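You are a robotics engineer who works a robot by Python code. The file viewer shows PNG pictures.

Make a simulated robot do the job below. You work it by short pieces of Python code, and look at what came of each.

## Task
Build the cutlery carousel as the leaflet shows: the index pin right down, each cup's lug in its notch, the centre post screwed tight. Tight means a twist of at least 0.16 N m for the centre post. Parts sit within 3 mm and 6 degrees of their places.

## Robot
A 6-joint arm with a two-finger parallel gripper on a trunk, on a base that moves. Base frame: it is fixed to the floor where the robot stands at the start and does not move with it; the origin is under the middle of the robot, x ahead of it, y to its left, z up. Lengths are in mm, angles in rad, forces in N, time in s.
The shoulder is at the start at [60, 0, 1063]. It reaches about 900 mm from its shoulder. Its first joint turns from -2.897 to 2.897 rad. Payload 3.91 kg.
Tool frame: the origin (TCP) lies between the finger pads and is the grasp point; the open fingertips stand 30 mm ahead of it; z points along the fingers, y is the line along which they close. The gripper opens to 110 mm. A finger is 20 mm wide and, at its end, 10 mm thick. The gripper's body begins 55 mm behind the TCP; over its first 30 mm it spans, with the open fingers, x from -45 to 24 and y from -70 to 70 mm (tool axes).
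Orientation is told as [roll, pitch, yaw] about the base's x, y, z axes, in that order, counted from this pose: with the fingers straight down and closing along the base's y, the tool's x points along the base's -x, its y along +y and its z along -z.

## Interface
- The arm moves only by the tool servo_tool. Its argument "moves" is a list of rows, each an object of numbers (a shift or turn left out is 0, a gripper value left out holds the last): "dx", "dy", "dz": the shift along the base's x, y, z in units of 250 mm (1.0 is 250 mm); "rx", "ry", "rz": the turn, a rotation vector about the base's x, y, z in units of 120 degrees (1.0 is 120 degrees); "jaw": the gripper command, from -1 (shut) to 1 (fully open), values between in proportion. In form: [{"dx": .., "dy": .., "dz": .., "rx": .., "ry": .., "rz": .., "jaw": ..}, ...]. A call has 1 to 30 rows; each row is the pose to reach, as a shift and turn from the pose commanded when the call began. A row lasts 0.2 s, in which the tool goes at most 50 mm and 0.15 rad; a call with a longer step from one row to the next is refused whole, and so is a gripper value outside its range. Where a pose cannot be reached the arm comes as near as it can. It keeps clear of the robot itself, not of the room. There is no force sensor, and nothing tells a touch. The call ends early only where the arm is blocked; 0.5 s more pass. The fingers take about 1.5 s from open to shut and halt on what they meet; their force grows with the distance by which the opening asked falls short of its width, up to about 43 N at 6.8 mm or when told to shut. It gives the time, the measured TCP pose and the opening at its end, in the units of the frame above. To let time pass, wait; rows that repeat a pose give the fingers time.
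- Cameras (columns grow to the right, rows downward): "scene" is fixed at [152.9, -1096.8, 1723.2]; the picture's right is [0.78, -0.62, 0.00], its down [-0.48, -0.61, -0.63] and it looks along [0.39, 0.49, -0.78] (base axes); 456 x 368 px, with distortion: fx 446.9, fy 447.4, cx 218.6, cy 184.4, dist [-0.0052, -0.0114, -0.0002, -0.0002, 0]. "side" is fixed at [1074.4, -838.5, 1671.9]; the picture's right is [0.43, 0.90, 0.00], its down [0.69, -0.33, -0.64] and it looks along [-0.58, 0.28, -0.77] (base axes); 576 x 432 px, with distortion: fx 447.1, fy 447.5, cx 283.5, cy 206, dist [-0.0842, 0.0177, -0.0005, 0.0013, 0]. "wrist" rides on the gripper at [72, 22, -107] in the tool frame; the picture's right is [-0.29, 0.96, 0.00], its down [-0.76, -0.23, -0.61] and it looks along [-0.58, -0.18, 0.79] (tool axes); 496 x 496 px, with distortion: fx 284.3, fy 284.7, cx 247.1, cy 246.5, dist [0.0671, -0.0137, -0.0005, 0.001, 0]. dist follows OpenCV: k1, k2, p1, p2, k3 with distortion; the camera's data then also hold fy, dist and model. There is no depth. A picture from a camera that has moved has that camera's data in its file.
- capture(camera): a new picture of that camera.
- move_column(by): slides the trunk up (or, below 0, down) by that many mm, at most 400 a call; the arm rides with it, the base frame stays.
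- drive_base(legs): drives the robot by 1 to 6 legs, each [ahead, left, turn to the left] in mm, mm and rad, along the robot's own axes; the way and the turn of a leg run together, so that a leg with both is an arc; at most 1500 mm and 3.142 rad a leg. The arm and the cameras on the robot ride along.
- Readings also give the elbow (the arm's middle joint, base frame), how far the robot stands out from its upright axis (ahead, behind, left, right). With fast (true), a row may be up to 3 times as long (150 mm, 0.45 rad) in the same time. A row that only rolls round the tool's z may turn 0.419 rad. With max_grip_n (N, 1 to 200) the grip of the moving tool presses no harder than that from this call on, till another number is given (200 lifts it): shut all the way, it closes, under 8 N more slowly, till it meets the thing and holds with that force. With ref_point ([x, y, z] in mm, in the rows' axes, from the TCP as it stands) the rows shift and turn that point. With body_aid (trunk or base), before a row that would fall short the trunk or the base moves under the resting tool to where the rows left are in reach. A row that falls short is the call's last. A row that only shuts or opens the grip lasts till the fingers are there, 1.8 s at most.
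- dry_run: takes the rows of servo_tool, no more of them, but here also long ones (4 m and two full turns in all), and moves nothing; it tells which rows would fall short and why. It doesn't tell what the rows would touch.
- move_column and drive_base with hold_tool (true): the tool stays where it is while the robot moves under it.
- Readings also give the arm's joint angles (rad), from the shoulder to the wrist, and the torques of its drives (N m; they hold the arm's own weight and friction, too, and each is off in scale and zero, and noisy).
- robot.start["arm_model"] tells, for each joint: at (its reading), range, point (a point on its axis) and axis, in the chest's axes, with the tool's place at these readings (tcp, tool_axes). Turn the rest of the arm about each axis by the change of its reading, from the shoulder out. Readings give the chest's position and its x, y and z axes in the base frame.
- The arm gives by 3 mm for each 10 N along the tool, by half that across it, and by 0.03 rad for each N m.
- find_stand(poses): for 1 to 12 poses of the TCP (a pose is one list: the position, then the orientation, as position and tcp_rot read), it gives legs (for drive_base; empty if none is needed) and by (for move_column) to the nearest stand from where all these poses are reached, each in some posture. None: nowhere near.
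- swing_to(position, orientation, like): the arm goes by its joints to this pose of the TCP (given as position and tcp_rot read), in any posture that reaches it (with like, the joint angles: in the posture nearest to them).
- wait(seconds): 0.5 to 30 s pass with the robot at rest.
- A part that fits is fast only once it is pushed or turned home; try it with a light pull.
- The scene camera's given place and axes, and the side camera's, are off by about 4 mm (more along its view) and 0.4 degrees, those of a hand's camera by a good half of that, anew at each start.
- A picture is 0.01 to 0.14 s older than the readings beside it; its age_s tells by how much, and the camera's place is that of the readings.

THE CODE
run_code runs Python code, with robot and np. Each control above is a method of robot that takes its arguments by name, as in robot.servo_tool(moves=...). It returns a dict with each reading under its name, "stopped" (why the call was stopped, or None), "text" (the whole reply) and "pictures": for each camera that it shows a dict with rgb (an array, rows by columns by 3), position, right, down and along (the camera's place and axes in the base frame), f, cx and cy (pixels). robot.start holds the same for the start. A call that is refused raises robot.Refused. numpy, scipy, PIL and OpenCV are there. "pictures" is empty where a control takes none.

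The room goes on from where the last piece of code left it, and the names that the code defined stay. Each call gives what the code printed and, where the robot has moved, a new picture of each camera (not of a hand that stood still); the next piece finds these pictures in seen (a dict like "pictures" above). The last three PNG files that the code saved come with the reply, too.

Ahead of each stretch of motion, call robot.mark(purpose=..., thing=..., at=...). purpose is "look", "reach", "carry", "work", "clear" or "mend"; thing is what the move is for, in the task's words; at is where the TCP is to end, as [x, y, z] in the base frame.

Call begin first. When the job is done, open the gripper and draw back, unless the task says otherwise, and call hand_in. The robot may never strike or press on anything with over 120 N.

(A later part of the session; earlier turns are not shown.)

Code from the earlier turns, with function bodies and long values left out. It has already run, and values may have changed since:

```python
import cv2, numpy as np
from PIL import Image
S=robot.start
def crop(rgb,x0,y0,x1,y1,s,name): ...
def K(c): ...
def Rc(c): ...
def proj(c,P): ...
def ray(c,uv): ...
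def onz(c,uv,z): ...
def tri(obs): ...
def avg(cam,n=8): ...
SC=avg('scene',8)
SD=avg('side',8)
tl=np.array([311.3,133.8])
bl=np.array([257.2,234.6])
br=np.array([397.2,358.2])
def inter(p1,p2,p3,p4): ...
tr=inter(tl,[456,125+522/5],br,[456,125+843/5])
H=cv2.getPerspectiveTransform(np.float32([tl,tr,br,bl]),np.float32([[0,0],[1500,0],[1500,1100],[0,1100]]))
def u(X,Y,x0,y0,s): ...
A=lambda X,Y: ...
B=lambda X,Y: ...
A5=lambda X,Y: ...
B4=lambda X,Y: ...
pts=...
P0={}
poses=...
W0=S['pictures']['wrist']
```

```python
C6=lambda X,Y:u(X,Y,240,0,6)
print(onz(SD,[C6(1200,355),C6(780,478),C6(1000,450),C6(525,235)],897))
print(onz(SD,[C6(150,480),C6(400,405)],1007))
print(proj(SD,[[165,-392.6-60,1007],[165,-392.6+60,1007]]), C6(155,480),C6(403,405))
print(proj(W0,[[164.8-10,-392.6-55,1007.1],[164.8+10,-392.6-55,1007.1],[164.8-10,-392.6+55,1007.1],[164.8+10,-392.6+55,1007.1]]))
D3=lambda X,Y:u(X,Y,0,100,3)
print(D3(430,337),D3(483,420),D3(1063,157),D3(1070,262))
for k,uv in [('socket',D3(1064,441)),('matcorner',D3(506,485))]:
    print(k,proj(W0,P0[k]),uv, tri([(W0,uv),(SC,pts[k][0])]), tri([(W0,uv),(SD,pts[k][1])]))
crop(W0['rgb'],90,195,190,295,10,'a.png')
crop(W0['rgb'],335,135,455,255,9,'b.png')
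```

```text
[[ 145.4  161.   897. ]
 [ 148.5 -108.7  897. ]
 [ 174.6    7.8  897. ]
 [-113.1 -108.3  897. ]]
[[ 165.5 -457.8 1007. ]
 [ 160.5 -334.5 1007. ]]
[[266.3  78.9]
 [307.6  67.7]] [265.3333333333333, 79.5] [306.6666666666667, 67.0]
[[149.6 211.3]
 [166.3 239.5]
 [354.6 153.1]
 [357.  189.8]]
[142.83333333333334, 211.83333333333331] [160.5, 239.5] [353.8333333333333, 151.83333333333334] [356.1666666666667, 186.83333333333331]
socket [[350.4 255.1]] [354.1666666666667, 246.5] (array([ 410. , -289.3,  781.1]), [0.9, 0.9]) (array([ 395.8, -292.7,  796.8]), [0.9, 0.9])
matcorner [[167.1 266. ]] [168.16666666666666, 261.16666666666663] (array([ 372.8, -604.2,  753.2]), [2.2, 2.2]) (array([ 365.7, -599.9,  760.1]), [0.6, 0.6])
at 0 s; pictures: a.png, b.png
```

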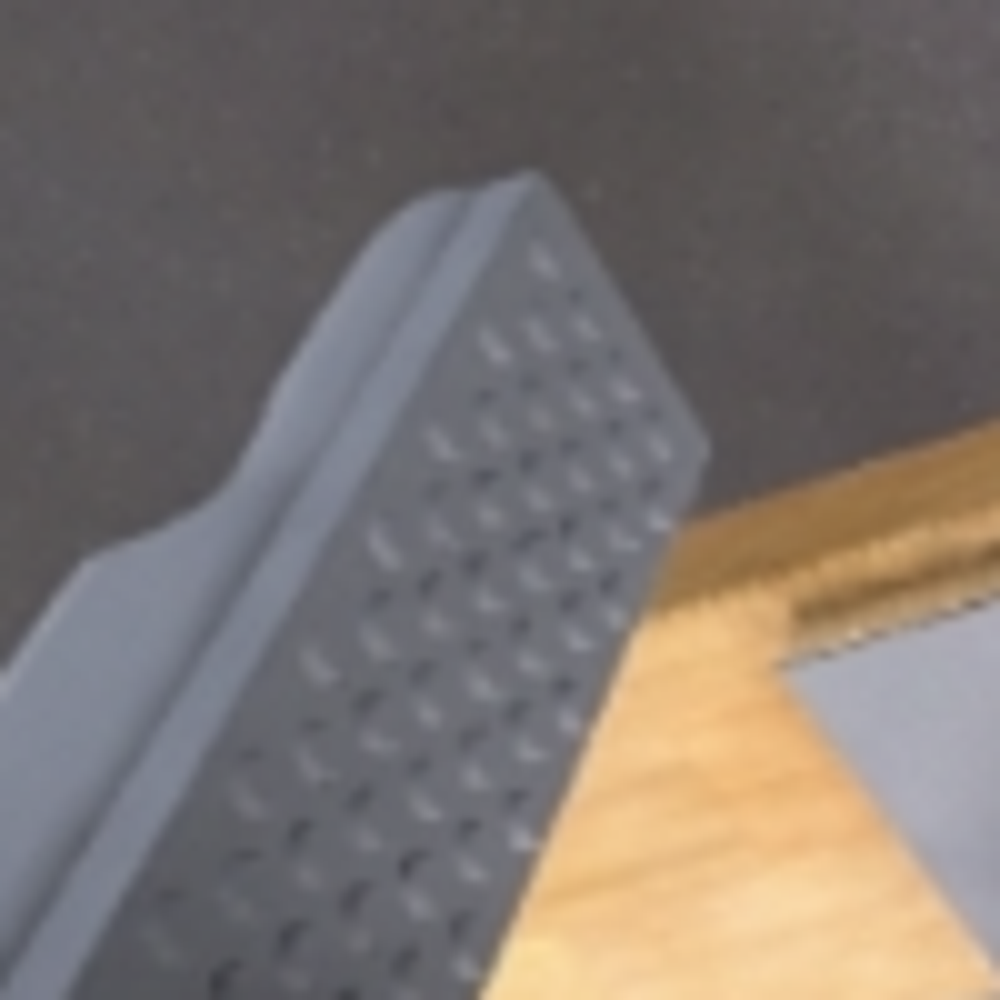

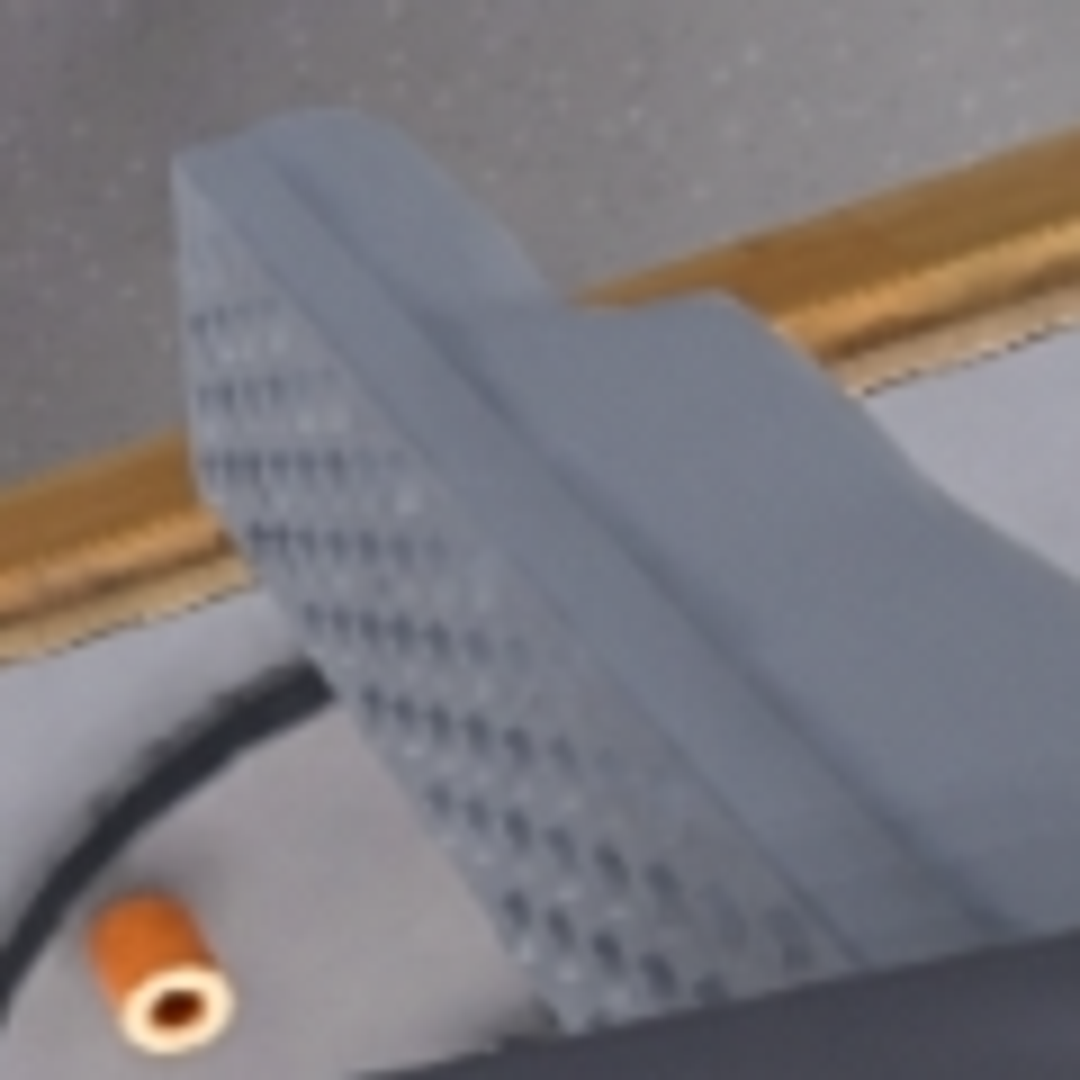

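```python
from scipy.spatial.transform import Rotation as Ro, Slerp
R0=np.diag([-1.,1,-1])
VIEWS={}
def snap(name,n=4):
    ims=[]
    for i in range(n):
        r=robot.capture(camera='wrist'); p=r['pictures']['wrist']; ims.append(p['rgb'].astype(np.float32))
    p=dict(p); p['rgb']=np.clip(np.mean(ims,0),0,255).round().astype(np.uint8)
    p['r']={k:v for k,v in r.items() if k!='pictures'}
    VIEWS[name]=p; return p
w=snap('w0'); print(w['r']['text']); print(w['position'],W0['position'])
robot.mark(purpose='reach',thing='first roller (stand in front of the mat)',at=[215,-683,1037])
r=robot.drive_base(legs=[[50,-290,0]]); print(r['text'])
```

```text
taken
[  93.2 -372.9 1144.3] [  93.2 -372.9 1144.3]
clock: 2.1
position: [213.8, -681.4, 1037.5]
tcp_rot: [0.0, -0.001, -0.005]
opening: 110.0
joint angles: [1.309, 0.4, 0.0, 1.602, 0.0, 1.14, -1.311]
joint torques: [0.71, -11.65, 0.61, -4.11, -0.05, 0.02, -0.17]
elbow: [141.3, -401.1, 1411.5]
trunk travel left (down, up): [-503.0, 87.0]
robot x, y, heading: [50.7, -290.5, -0.009]
stands out: [296.0, 296.0, 296.0, 463.0]
chest position: [50.0, -289.2, 1064.1]
chest axes: [[1.0, -0.0047, 0.0001], [0.0047, 1.0, -0.0001], [-0.0001, 0.0001, 1.0]]
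at 2 s; pictures: scene, wrist, side
```

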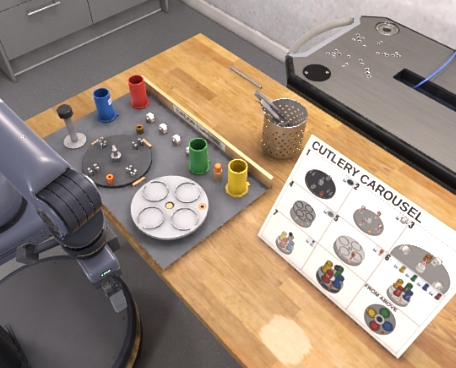

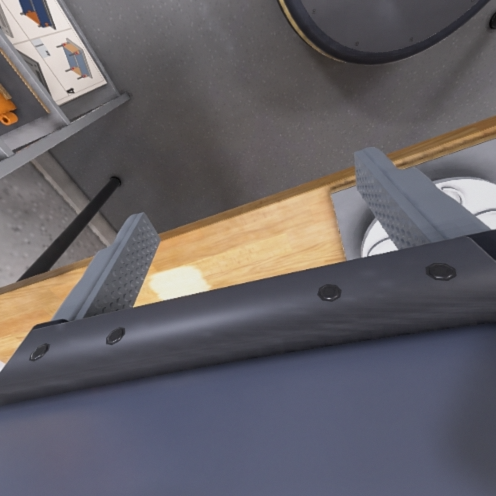

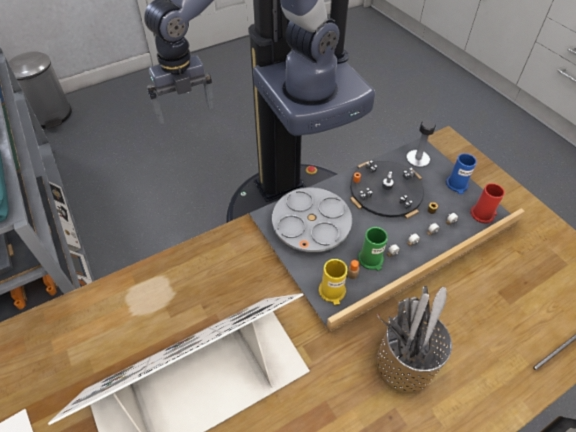

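```python
def E(roll=0,pitch=0,yaw=0): return Ro.from_euler('xyz',[roll,pitch,yaw])
def Yw(deg): return E(0,0,np.radians(deg))
CMD={'p':np.array(r['position'],float),'R':E(*r['tcp_rot']),'jaw':1.0}
LAST={'r':r}
def jw(mm): return float(np.clip(mm/55.-1,-1,1))
def plan(wps,v=42.,w=0.135,ease=True,blend=0.):
    # wps: list of (pos, Rotation or None, opening mm or None [, speed])
    P=[CMD['p'].copy()];Rs=[CMD['R']];J=[CMD['jaw']];T=[0.]
    for wp in wps:
        p=np.array(wp[0],float); R=wp[1] if wp[1] is not None else Rs[-1]
        j=jw(wp[2]) if len(wp)>2 and wp[2] is not None else J[-1]
        vv=wp[3] if len(wp)>3 else v
        t=max(np.linalg.norm(p-P[-1])/vv,(R*Rs[-1].inv()).magnitude()/w,1e-3)
        P.append(p);Rs.append(R);J.append(j);T.append(T[-1]+t)
    T=np.array(T);P=np.array(P); tot=T[-1]
    if ease and tot>2:
        n=int(np.ceil(tot+1.0)); st=np.ones(n); st[0]=.55; st[-1]=.45
    else:
        n=max(1,int(np.ceil(tot-1e-6))); st=np.ones(n)
    ts=np.cumsum(st)/st.sum()*tot; ts[-1]=tot
    sl=Slerp(T,Ro.concatenate(Rs)); out=[]
    for t in ts:
        p=np.array([np.interp(t,T,P[:,i]) for i in range(3)])
        if blend and t<tot-1e-6:
            b=min(blend,t,tot-t)
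            p=np.mean([[np.interp(tt,T,P[:,i]) for i in range(3)] for tt in np.linspace(t-b,t+b,9)],0)
        out.append((p,sl([min(t,tot)])[0],float(np.interp(t,T,J))))
    return out
def rows_of(seq):
    rows=[]
    for p,R,j in seq:
        d=(p-CMD['p'])/250; rv=(R*CMD['R'].inv()).as_rotvec()/np.radians(120)
        rows.append(dict(dx=float(d[0]),dy=float(d[1]),dz=float(d[2]),rx=float(rv[0]),ry=float(rv[1]),rz=float(rv[2]),jaw=float(j)))
    return rows
def show(r):
    print('t',r['clock'],'pos',r['position'],'rot',r['tcp_rot'],'open',r['opening'],'stop',r['stopped'],'| cmd',CMD['p'],np.round(CMD['R'].as_euler('xyz'),4).tolist())
    print('  q',r['joint angles'],'tau',r['joint torques'])
def run(seq,**kw):
    while seq:
        part,seq=seq[:30],seq[30:]
        r=robot.servo_tool(moves=rows_of(part),**kw)
        CMD['p'],CMD['R'],CMD['jaw']=part[-1][0].copy(),part[-1][1],part[-1][2]
        LAST['r']=r; show(r)
        if r['stopped']:
            print(r['text']); raise RuntimeError('stopped')
    return r
def go(wps,v=42.,w=0.135,ease=True,blend=0.,**kw): return run(plan(wps,v,w,ease,blend),**kw)
def dry(wps,**kw):
    r=robot.dry_run(moves=rows_of(plan(wps,**kw)[:30])); print(r['text'])
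def grip(mm,**kw): return run([(CMD['p'].copy(),CMD['R'],jw(mm))],**kw)
def big(v,name='a.png',box=(0,0,496,340),s=3): crop(v['rgb'],*box,s,name)
snap('w1')
wps=[([350,-590,980],Yw(2)),([462,-480,905],Yw(4))]
dry(wps)
robot.mark(purpose='reach',thing='first roller (passing over the plate)',at=[462,-480,905])
r=go(wps,blend=1); print(r['text'])
w=snap('w2'); big(w)
```

```text
every row is in reach
t 5.0 pos [462.3, -481.3, 906.0] rot [-0.003, -0.002, 0.07] open 110.0 stop None | cmd [ 462. -480.  905.] [0.0, 0.0, 0.0698]
  q [0.492, 0.63, 0.0, 1.749, -0.002, 0.759, -0.565] tau [0.45, -14.7, 0.96, -2.59, 0.09, 0.05, -0.16]
clock: 5.0
position: [462.3, -481.3, 906.0]
tcp_rot: [-0.003, -0.002, 0.07]
opening: 110.0
joint angles: [0.492, 0.63, 0.0, 1.749, -0.002, 0.759, -0.565]
joint torques: [0.45, -14.7, 0.96, -2.59, 0.09, 0.05, -0.16]
elbow: [275.9, -380.2, 1376.7]
joints allow a turn about the tool's z of: [3.491, -2.443]
trunk travel left (down, up): [-503.0, 87.0]
robot x, y, heading: [50.7, -290.4, -0.009]
stands out: [472.0, 296.0, 296.0, 296.0]
chest position: [49.9, -288.9, 1063.8]
chest axes: [[1.0, -0.0047, -0.0006], [0.0047, 1.0, 0.0001], [0.0006, -0.0001, 1.0]]
at 5 s; pictures: scene, wrist, side, a.png
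```

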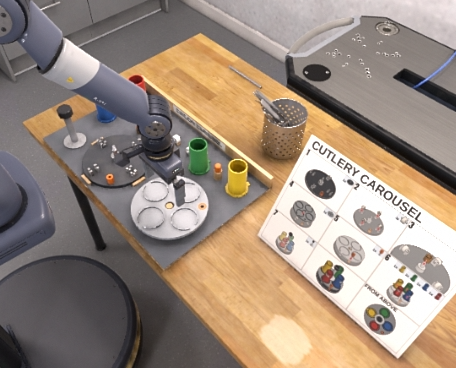

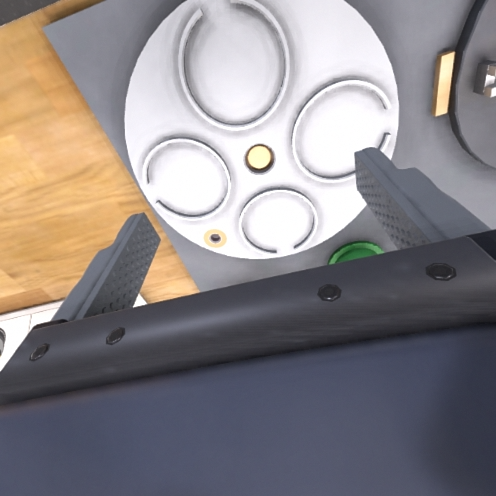

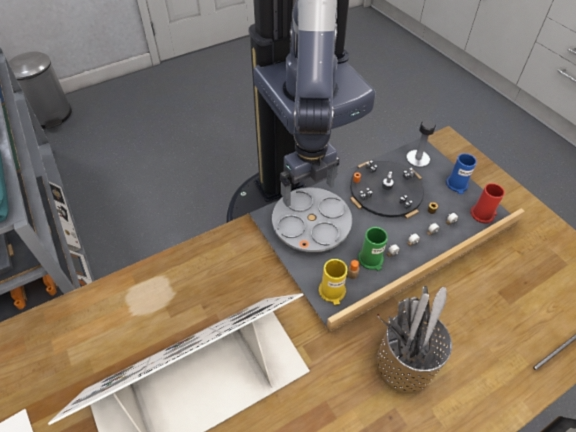

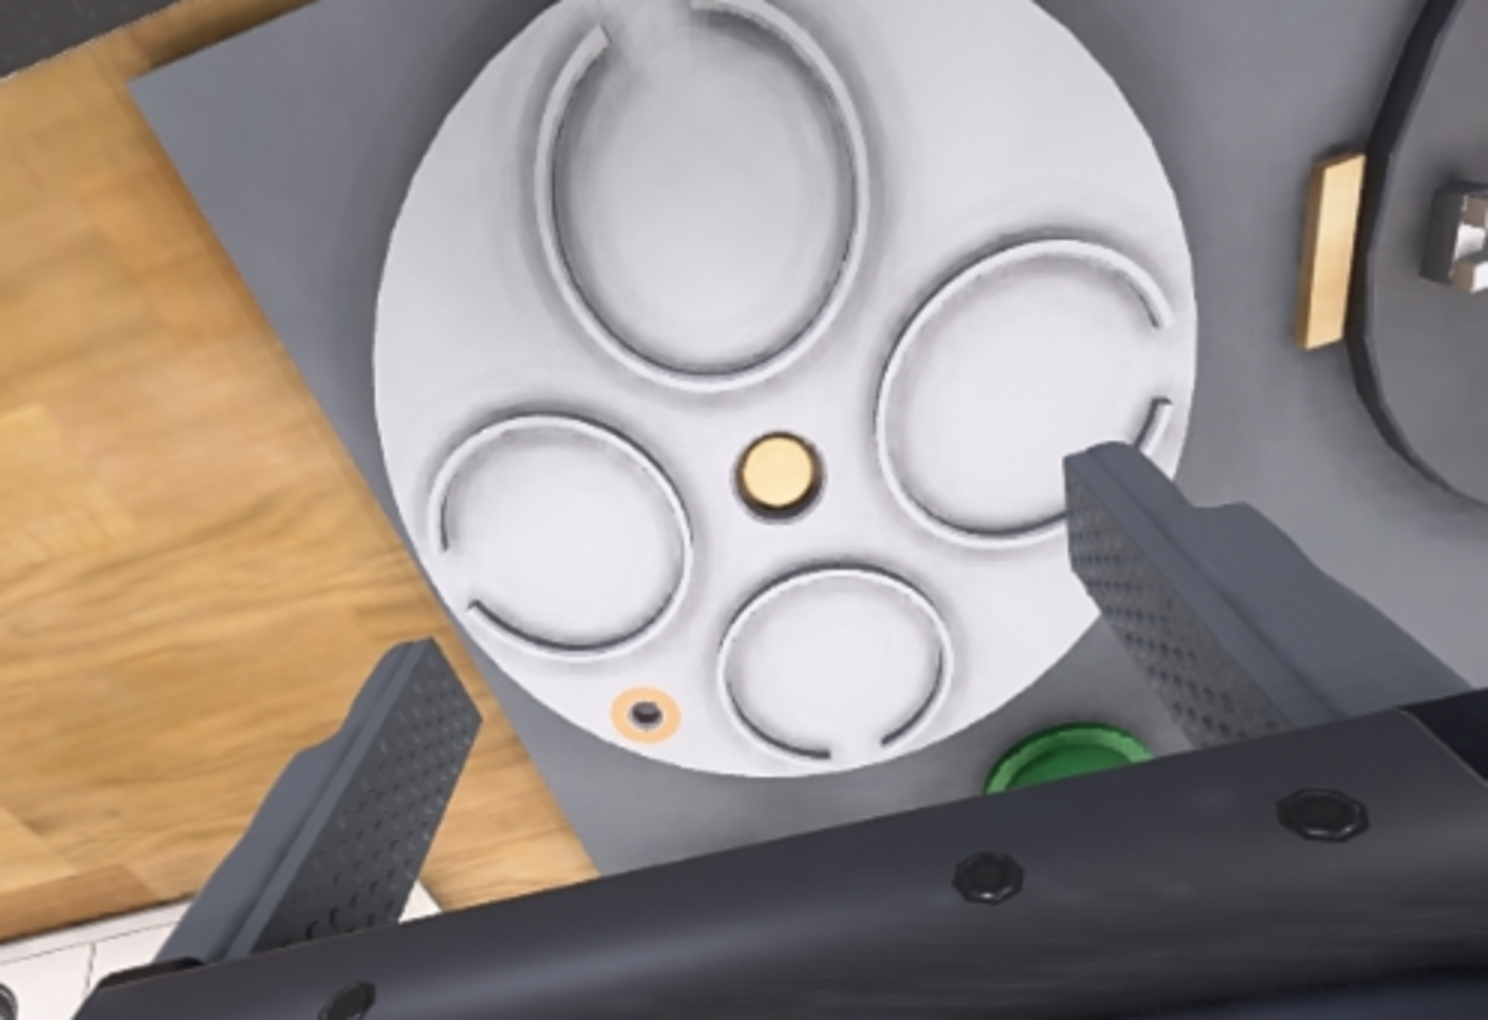

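```python
robot.mark(purpose='reach',thing='first roller (passing over the base)',at=[450,-300,895])
r=go([([450,-300,895],Yw(4))])
w=snap('w3'); big(w)
```

```text
t 6.7 pos [446.0, -302.5, 896.3] rot [-0.005, -0.003, 0.07] open 110.0 stop None | cmd [ 450. -300.  895.] [0.0, 0.0, 0.0698]
  q [0.031, 0.545, 0.0, 1.967, -0.005, 0.628, -0.101] tau [0.46, -11.58, 0.73, -2.22, 0.11, 0.1, -0.11]
at 7 s; pictures: scene, wrist, side, a.png
```

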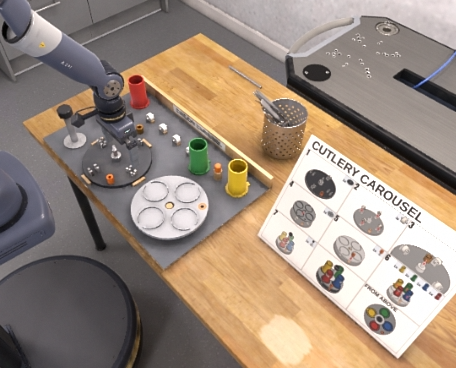

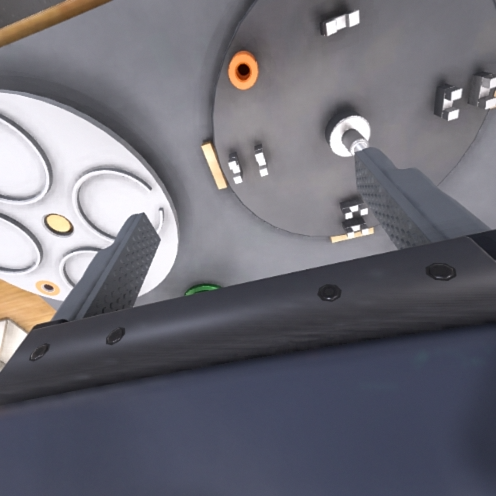

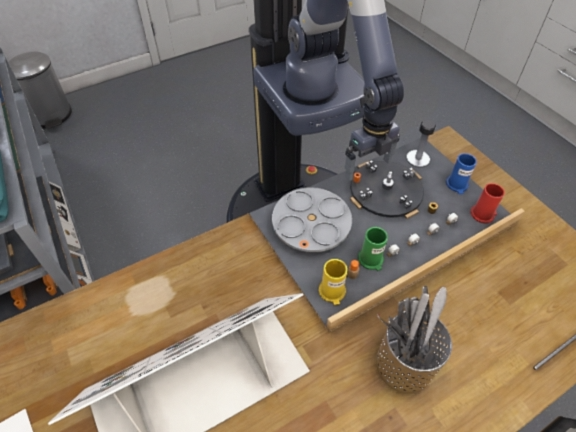

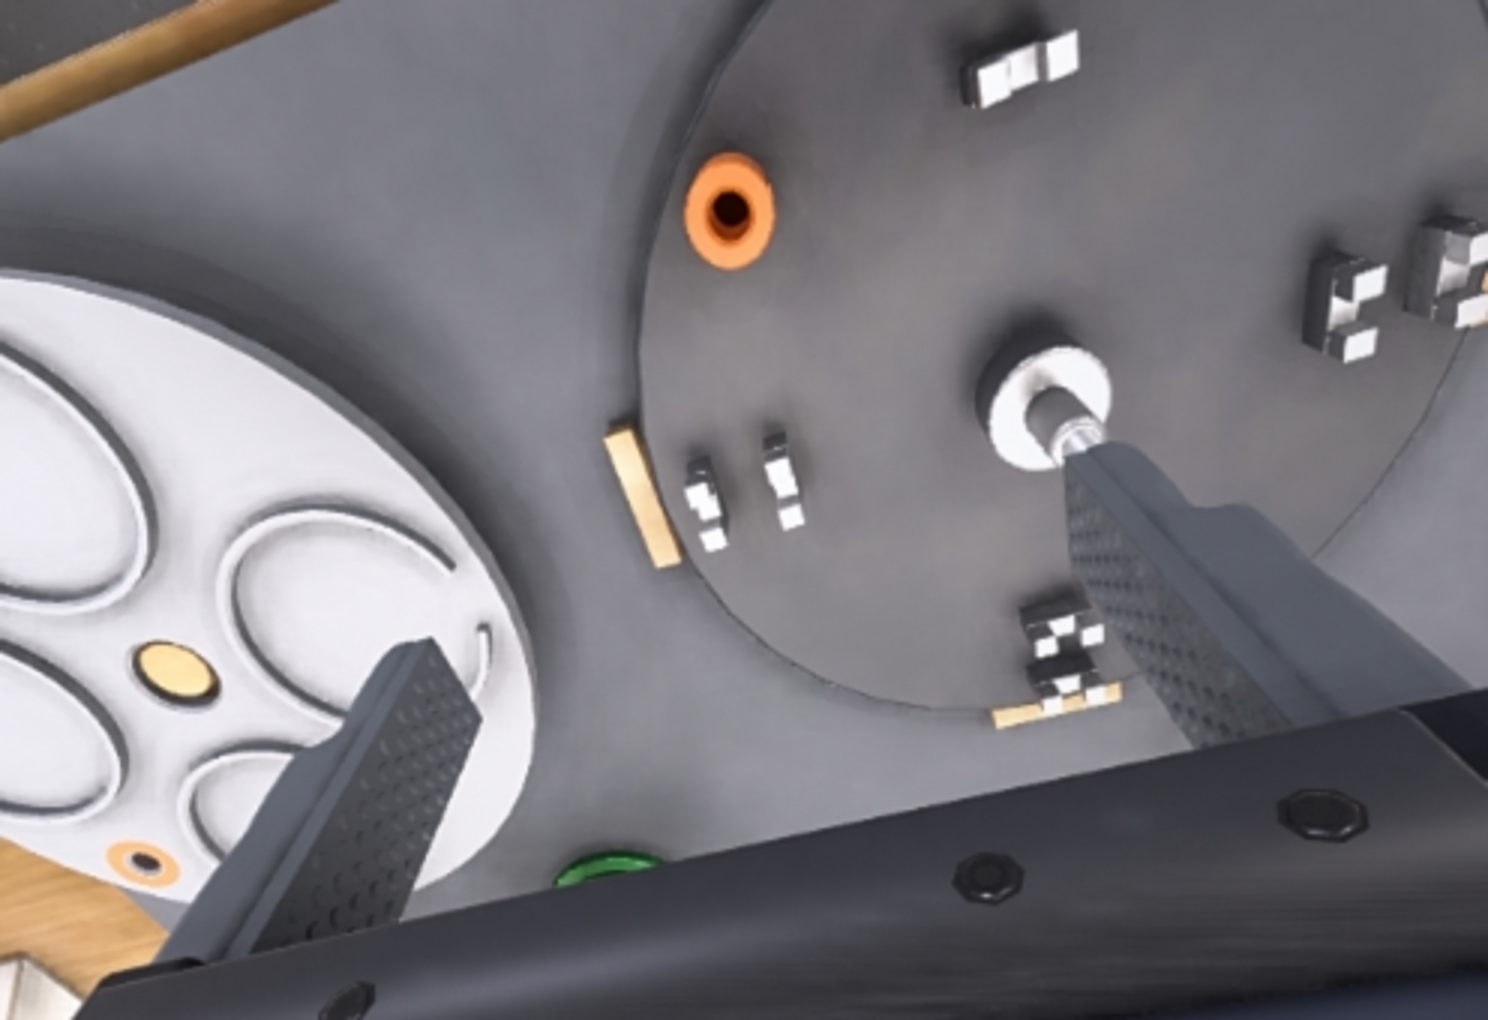

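```python
CM=np.array([72,22,-107.])
_al=-np.array([72,22,-107.])*0
def toolpose(v):
    # tool pose from the given camera pose and the nominal mount
    Rw=Rc(v).T  # columns: camera axes in base
    Rt=Rw@MNT.T
    return v['position']-Rt@CM, Rt
Rt0=E(*S['tcp_rot']).as_matrix()@R0
print(np.round(Rt0.T@Rc(W0).T,4).tolist(), Rt0.T@(W0['position']-S['position']))
Rt3=E(*r['tcp_rot']).as_matrix()@R0
print(np.round(Rt3.T@Rc(w).T,4).tolist(), Rt3.T@(w['position']-r['position']))
print(r['text'])
print(seen['wrist']['position'],w['position'])
crop(w['rgb'],190,40,290,200,7,'a.png')
crop(w['rgb'],300,0,496,160,7,'b.png')
crop(w['rgb'],320,185,390,250,14,'c.png')
```

```text
[[-0.2898, -0.7605, -0.5811], [0.9571, -0.23, -0.1763], [0.0004, -0.6073, 0.7945]] [  71.5   19.8 -107.3]
[[-0.2911, -0.7603, -0.5807], [0.9567, -0.2316, -0.1764], [-0.0004, -0.6069, 0.7948]] [  70.6   21.2 -105.6]
clock: 6.7
position: [446.0, -302.5, 896.3]
tcp_rot: [-0.005, -0.003, 0.07]
opening: 110.0
joint angles: [0.031, 0.545, 0.0, 1.967, -0.005, 0.628, -0.101]
joint torques: [0.46, -11.58, 0.73, -2.22, 0.11, 0.1, -0.11]
elbow: [273.8, -296.3, 1392.5]
joints allow a turn about the tool's z of: [3.142, -2.793]
trunk travel left (down, up): [-503.0, 87.0]
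robot x, y, heading: [50.7, -290.4, -0.009]
stands out: [444.0, 296.0, 296.0, 296.0]
chest position: [49.9, -288.4, 1063.8]
chest axes: [[1.0, -0.0048, -0.0006], [0.0048, 1.0, -0.0004], [0.0006, 0.0004, 1.0]]
[ 373.7 -285.8 1001.6] [ 373.7 -285.8 1001.6]
at 7 s; pictures: a.png, b.png, c.png
```

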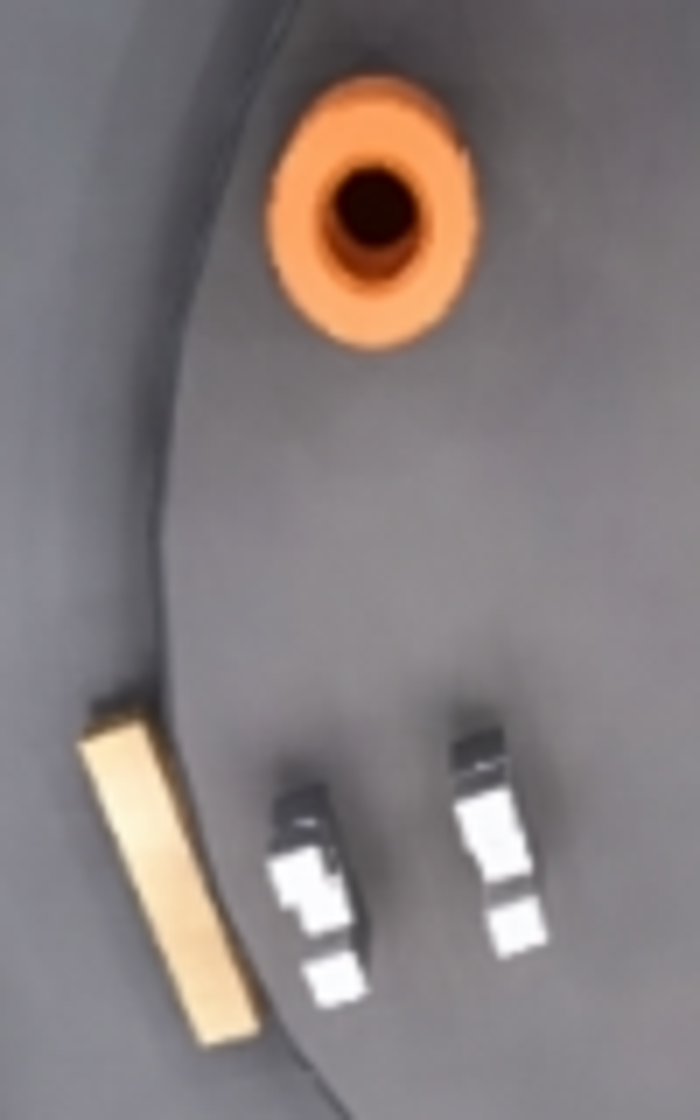

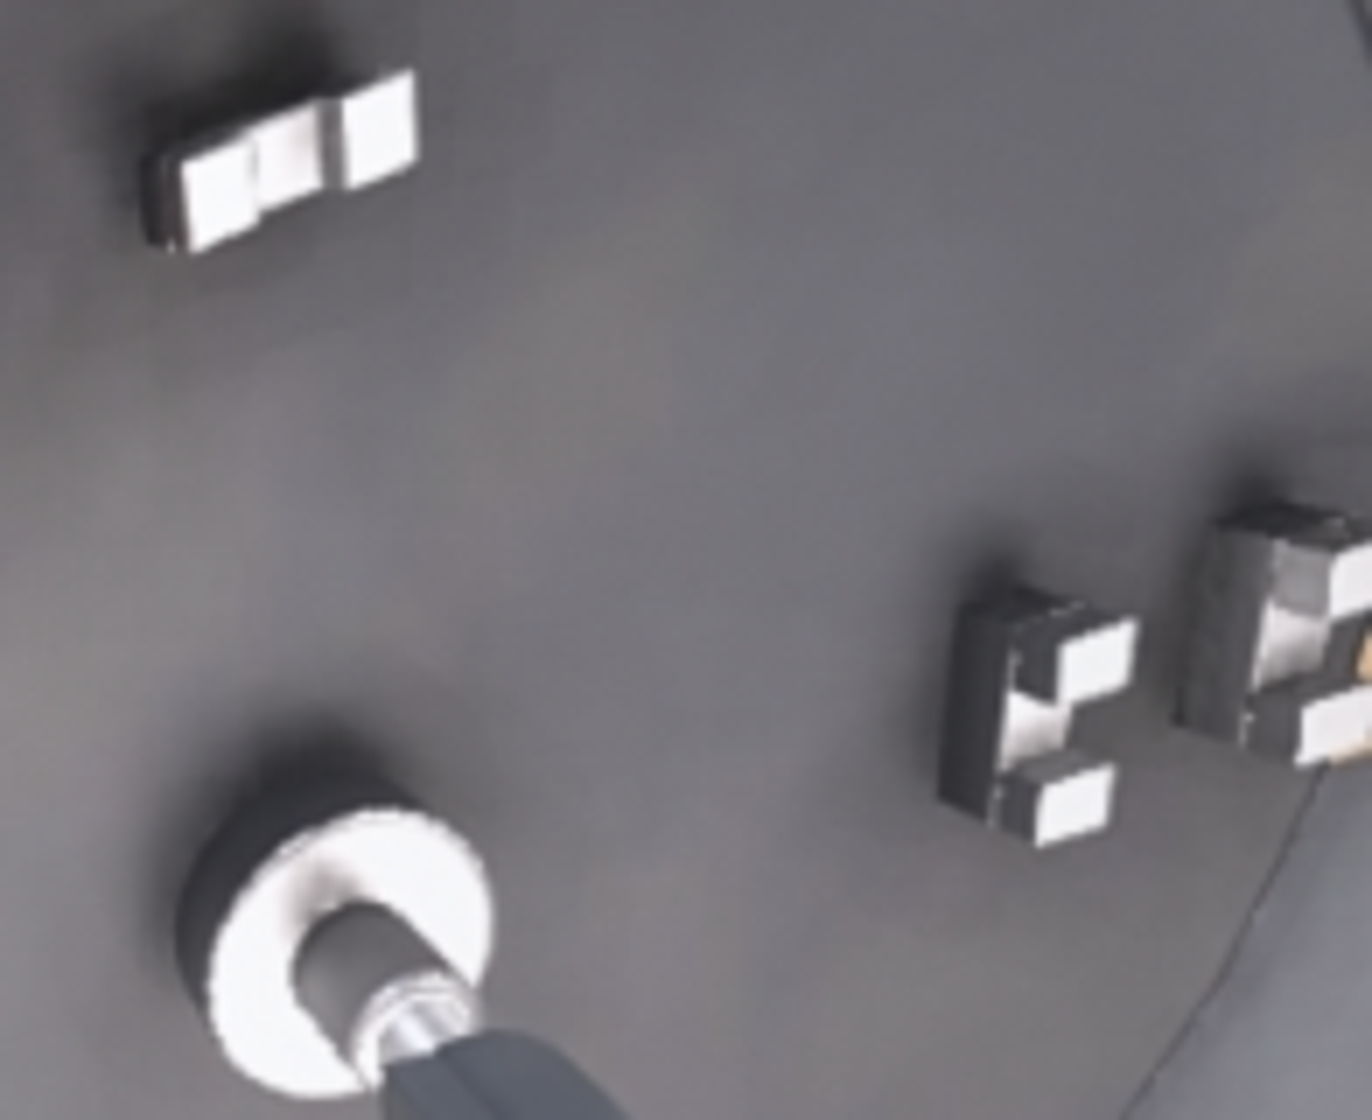

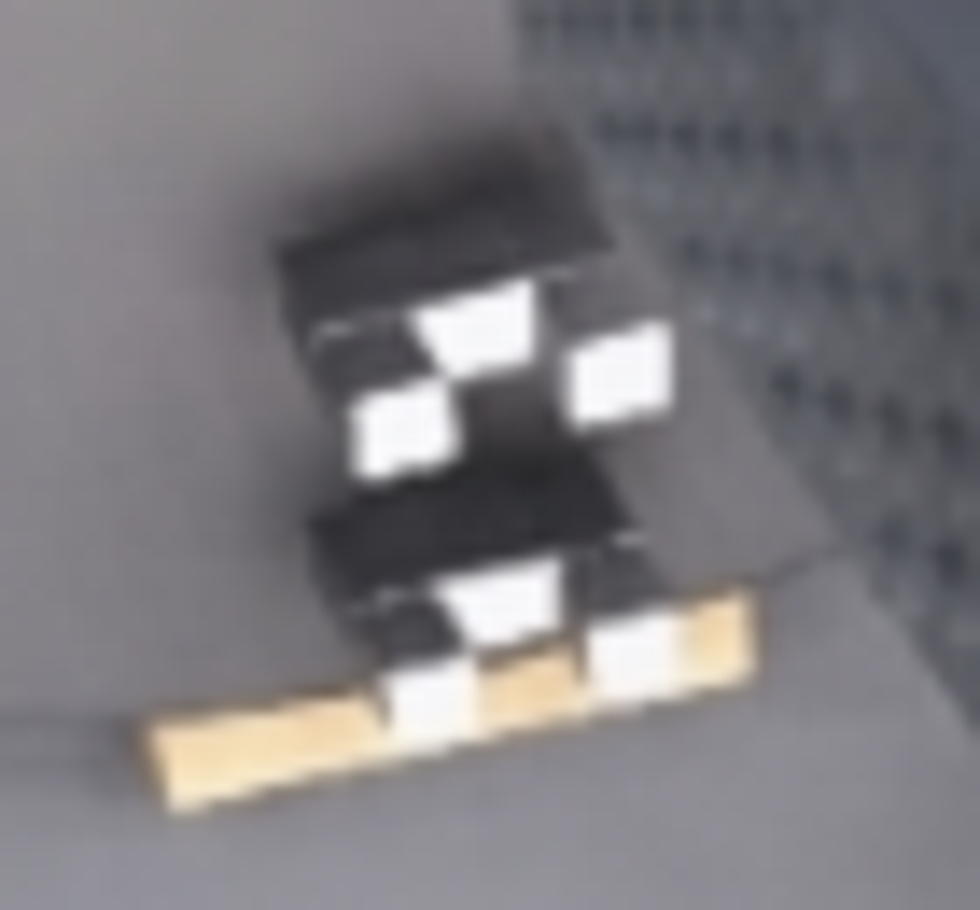

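```python
Ms=[]
VIEWS['w0']['rd']=S
rd={'w0':(S['position'],S['tcp_rot']),'w1':([213.8,-681.4,1037.5],[0,-0.001,-0.005]),'w2':([462.3,-481.3,906.0],[-0.003,-0.002,0.07]),'w3':([446.0,-302.5,896.3],[-0.005,-0.003,0.07])}
for k,(p,e) in rd.items():
    Rt=E(*e).as_matrix()@R0; Ms.append(Rt.T@Rc(VIEWS[k]).T); print(k,Rt.T@(VIEWS[k]['position']-p))
MNT=Ro.from_matrix(Ms).mean().as_matrix(); print(np.round(MNT,4).tolist())
# the mount has a level 'right' axis
az=np.arctan2(-MNT[1,2],-MNT[0,2]); el=np.arccos(MNT[2,2]); print(az,el)
al=np.array([-np.cos(az)*np.sin(el),-np.sin(az)*np.sin(el),np.cos(el)]); ri=np.array([-np.sin(az),np.cos(az),0]); MNT=np.c_[ri,np.cross(al,ri),al]
for k in rd:
    p,Rt=toolpose(VIEWS[k]); print(k,p,np.round(Ro.from_matrix(Rt@R0).as_euler('xyz'),4).tolist(),rd[k])
print(VIEWS['w3']['r'])
```

```text
w0 [  71.5   19.8 -107.3]
w1 [  72.4   19.7 -106.7]
w2 [  70.8   22.2 -106.2]
w3 [  70.6   21.2 -105.6]
[[-0.2902, -0.7603, -0.5811], [0.957, -0.2307, -0.1761], [-0.0002, -0.6072, 0.7946]]
0.2941872255645098 0.6525136641210592
w0 [ 165.3 -394.8 1037.4] [0.0006, -0.001, 0.0002] ([164.8, -392.6, 1037.1], [0.001, -0.001, 0.0])
w1 [ 213.4 -683.8 1037.2] [-0.0009, -0.0014, -0.0051] ([213.8, -681.4, 1037.5], [0, -0.001, -0.005])
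w2 [ 463.5 -480.8  905.2] [-0.0015, -0.0021, 0.0701] ([462.3, -481.3, 906.0], [-0.003, -0.002, 0.07])
w3 [ 447.4 -303.3  894.9] [-0.0045, -0.0028, 0.0688] ([446.0, -302.5, 896.3], [-0.005, -0.003, 0.07])
{'stopped': None, 'text': 'taken', 'taken': ''}
at 7 s; pictures: none, as the robot has not moved
```

```python
w2,w3=VIEWS['w2'],VIEWS['w3']
T3=lambda X,Y:u(X,Y,0,0,3)
a7=lambda X,Y:u(X,Y,190,40,7); b7=lambda X,Y:u(X,Y,300,0,7); c14=lambda X,Y:u(X,Y,320,185,14)
for k,a,b in [('peg',T3(778,471),T3(175,670)),('idx',T3(646,715),T3(143,864)),('blk1',T3(1321,163),a7(79,741)),('blk2',T3(1363,153),a7(141,720)),('blk3',T3(1308,349),a7(203,1047)),('blk4',T3(1343,341),a7(261,1028)),('ringend',T3(1160,403),T3(478,626)),('prong',T3(1474,276),a7(334,980))]:
    print(k,tri([(w2,a),(w3,b)]))
for z in (785,790):
  print(z,'N inner',onz(w3,[b7(181,163),b7(254,137),b7(258,223),b7(191,253),b7(341,100),b7(414,70),b7(417,160),b7(347,190)],z)[:,:2].tolist())
  print(z,'R',onz(w3,[a7(298,874),a7(334,980),a7(485,816),a7(517,927)],z)[:,:2])
  print(z,'F',onz(w3,[c14(403,428),c14(619,376),c14(428,700),c14(634,656)],z)[:,:2])
  print(z,'L',onz(w3,[b7(1096,660),b7(1074,804)],z)[:,:2])
crop(w2['rgb'],420,35,496,130,10,'a.png')
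crop(w2['rgb'],280,70,410,190,9,'b.png')
crop(w3['rgb'],30,150,190,260,8,'c.png')
```

```text
peg (array([ 469.2, -472.9,  794.6]), [0.2, 0.2])
idx (array([ 534.1, -527.8,  796.7]), [0.3, 0.3])
blk1 (array([ 439. , -339.9,  770.1]), [0.5, 0.5])
blk2 (array([ 438.6, -332. ,  771.1]), [0.0, 0.0])
blk3 (array([ 478.6, -336.5,  771.9]), [0.2, 0.2])
blk4 (array([ 478.2, -328.6,  771.9]), [0.7, 0.7])
ringend (array([ 472. , -382.1,  799.9]), [0.6, 0.6])
prong (array([ 464.4, -315.4,  792.1]), [0.1, 0.1])
785 N inner [[385.63764939423663, -242.48099826117397], [385.425049968604, -236.56994525615298], [391.0971542301342, -236.340254096475], [391.74460494746455, -241.89611069348916], [384.806498885494, -229.64674518456417], [384.3683665572304, -223.9475961697138], [390.1588724156593, -223.5227135773041], [390.7130773652942, -229.10482579603632]]
785 R [[ 454.5 -317.2]
 [ 467.6 -316.4]
 [ 452.8 -295.5]
 [ 466.1 -294.5]]
785 F [[ 521.9 -229.5]
 [ 521.1 -216.7]
 [ 543.6 -228.2]
 [ 543.  -215.3]]
785 L [[ 443.1 -161.5]
 [ 456.  -160.7]]
790 N inner [[385.3620803869828, -243.4809752172872], [385.15438861198805, -237.70637311265915], [390.6955578720979, -237.48198414964963], [391.3280628203301, -242.90958920933662], [384.5501161780727, -230.94298837051608], [384.1220977078022, -225.3753986588709], [389.77893537928674, -224.96032406720937], [390.32034704753585, -230.41357866316383]]
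790 R [[ 452.7 -316.5]
 [ 465.4 -315.6]
 [ 451.  -295.3]
 [ 463.9 -294.3]]
790 F [[ 518.5 -230.8]
 [ 517.7 -218.3]
 [ 539.7 -229.5]
 [ 539.  -216.9]]
790 L [[ 441.5 -164.4]
 [ 454.1 -163.6]]
at 7 s; pictures: a.png, b.png, c.png
```

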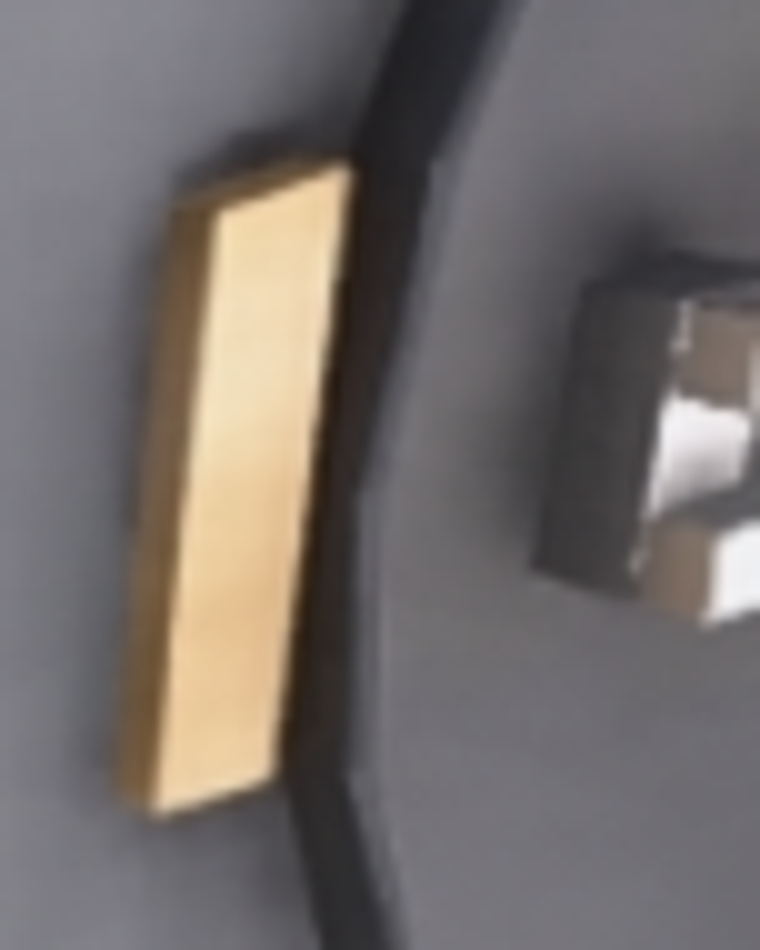

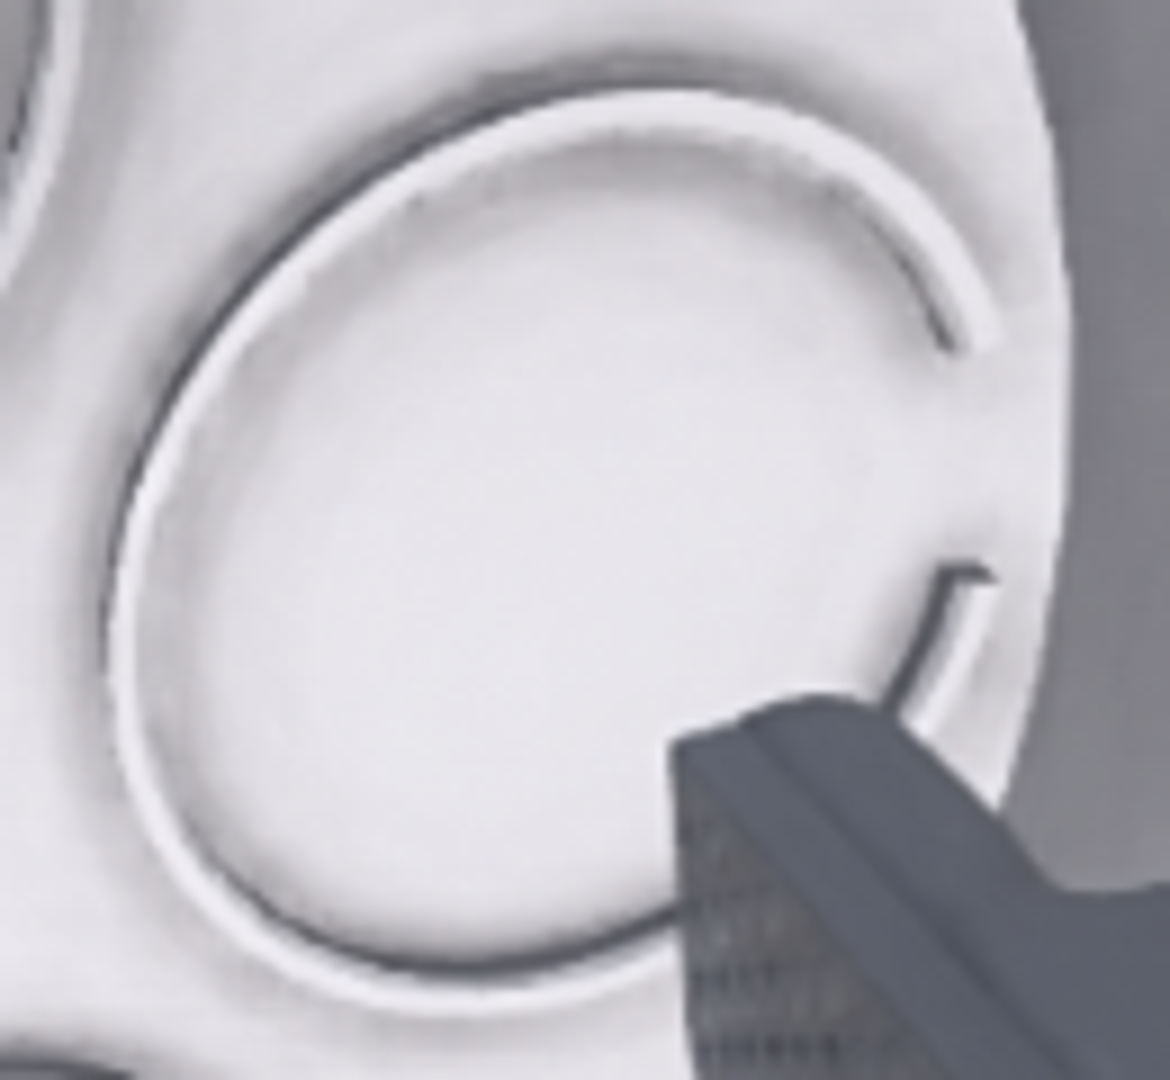

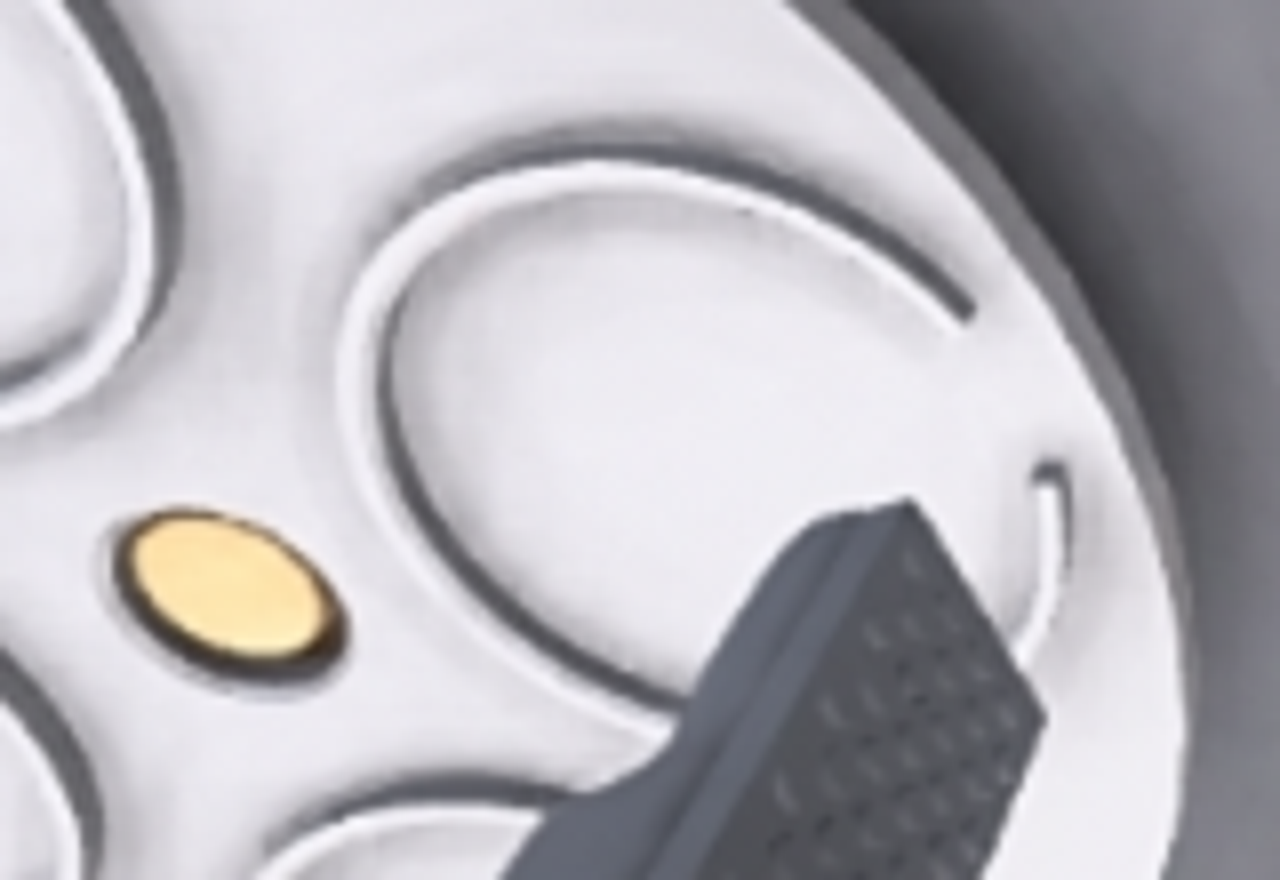

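```python
robot.mark(purpose='reach',thing='first roller',at=[628,-275,850])
r=go([([520,-285,885],Yw(4))])
w4=snap('w4'); big(w4,'a.png')
r=go([([580,-279,880],Yw(4),80),([626,-275,850],Yw(4),60)],blend=0.7)
w5=snap('w5'); big(w5,'b.png')
for k in ('w4','w5'):
    p,Rt=toolpose(VIEWS[k]); print(k,p,np.round(Ro.from_matrix(Rt@R0).as_euler('xyz'),4).tolist())
```

```text
t 7.6 pos [516.9, -283.4, 885.7] rot [-0.005, 0.0, 0.07] open 110.0 stop None | cmd [ 520. -285.  885.] [0.0, 0.0, 0.0698]
  q [-0.017, 0.688, 0.0, 1.737, -0.003, 0.717, -0.052] tau [0.61, -14.83, 0.53, -1.82, 0.07, -0.06, -0.18]
t 8.8 pos [623.9, -275.4, 850.1] rot [0.003, 0.001, 0.07] open 60.3 stop None | cmd [ 626. -275.  850.] [0.0, 0.0, 0.0698]
  q [-0.028, 0.949, 0.0, 1.335, 0.003, 0.857, -0.047] tau [0.73, -18.61, 0.63, -2.83, 0.05, -0.02, -0.08]
w4 [ 518.5 -284.8  884.8] [-0.0038, 0.0012, 0.0682]
w5 [ 622.4 -277.3  849.9] [0.0031, -0.0006, 0.0689]
at 9 s; pictures: scene, wrist, side, a.png, b.png
```

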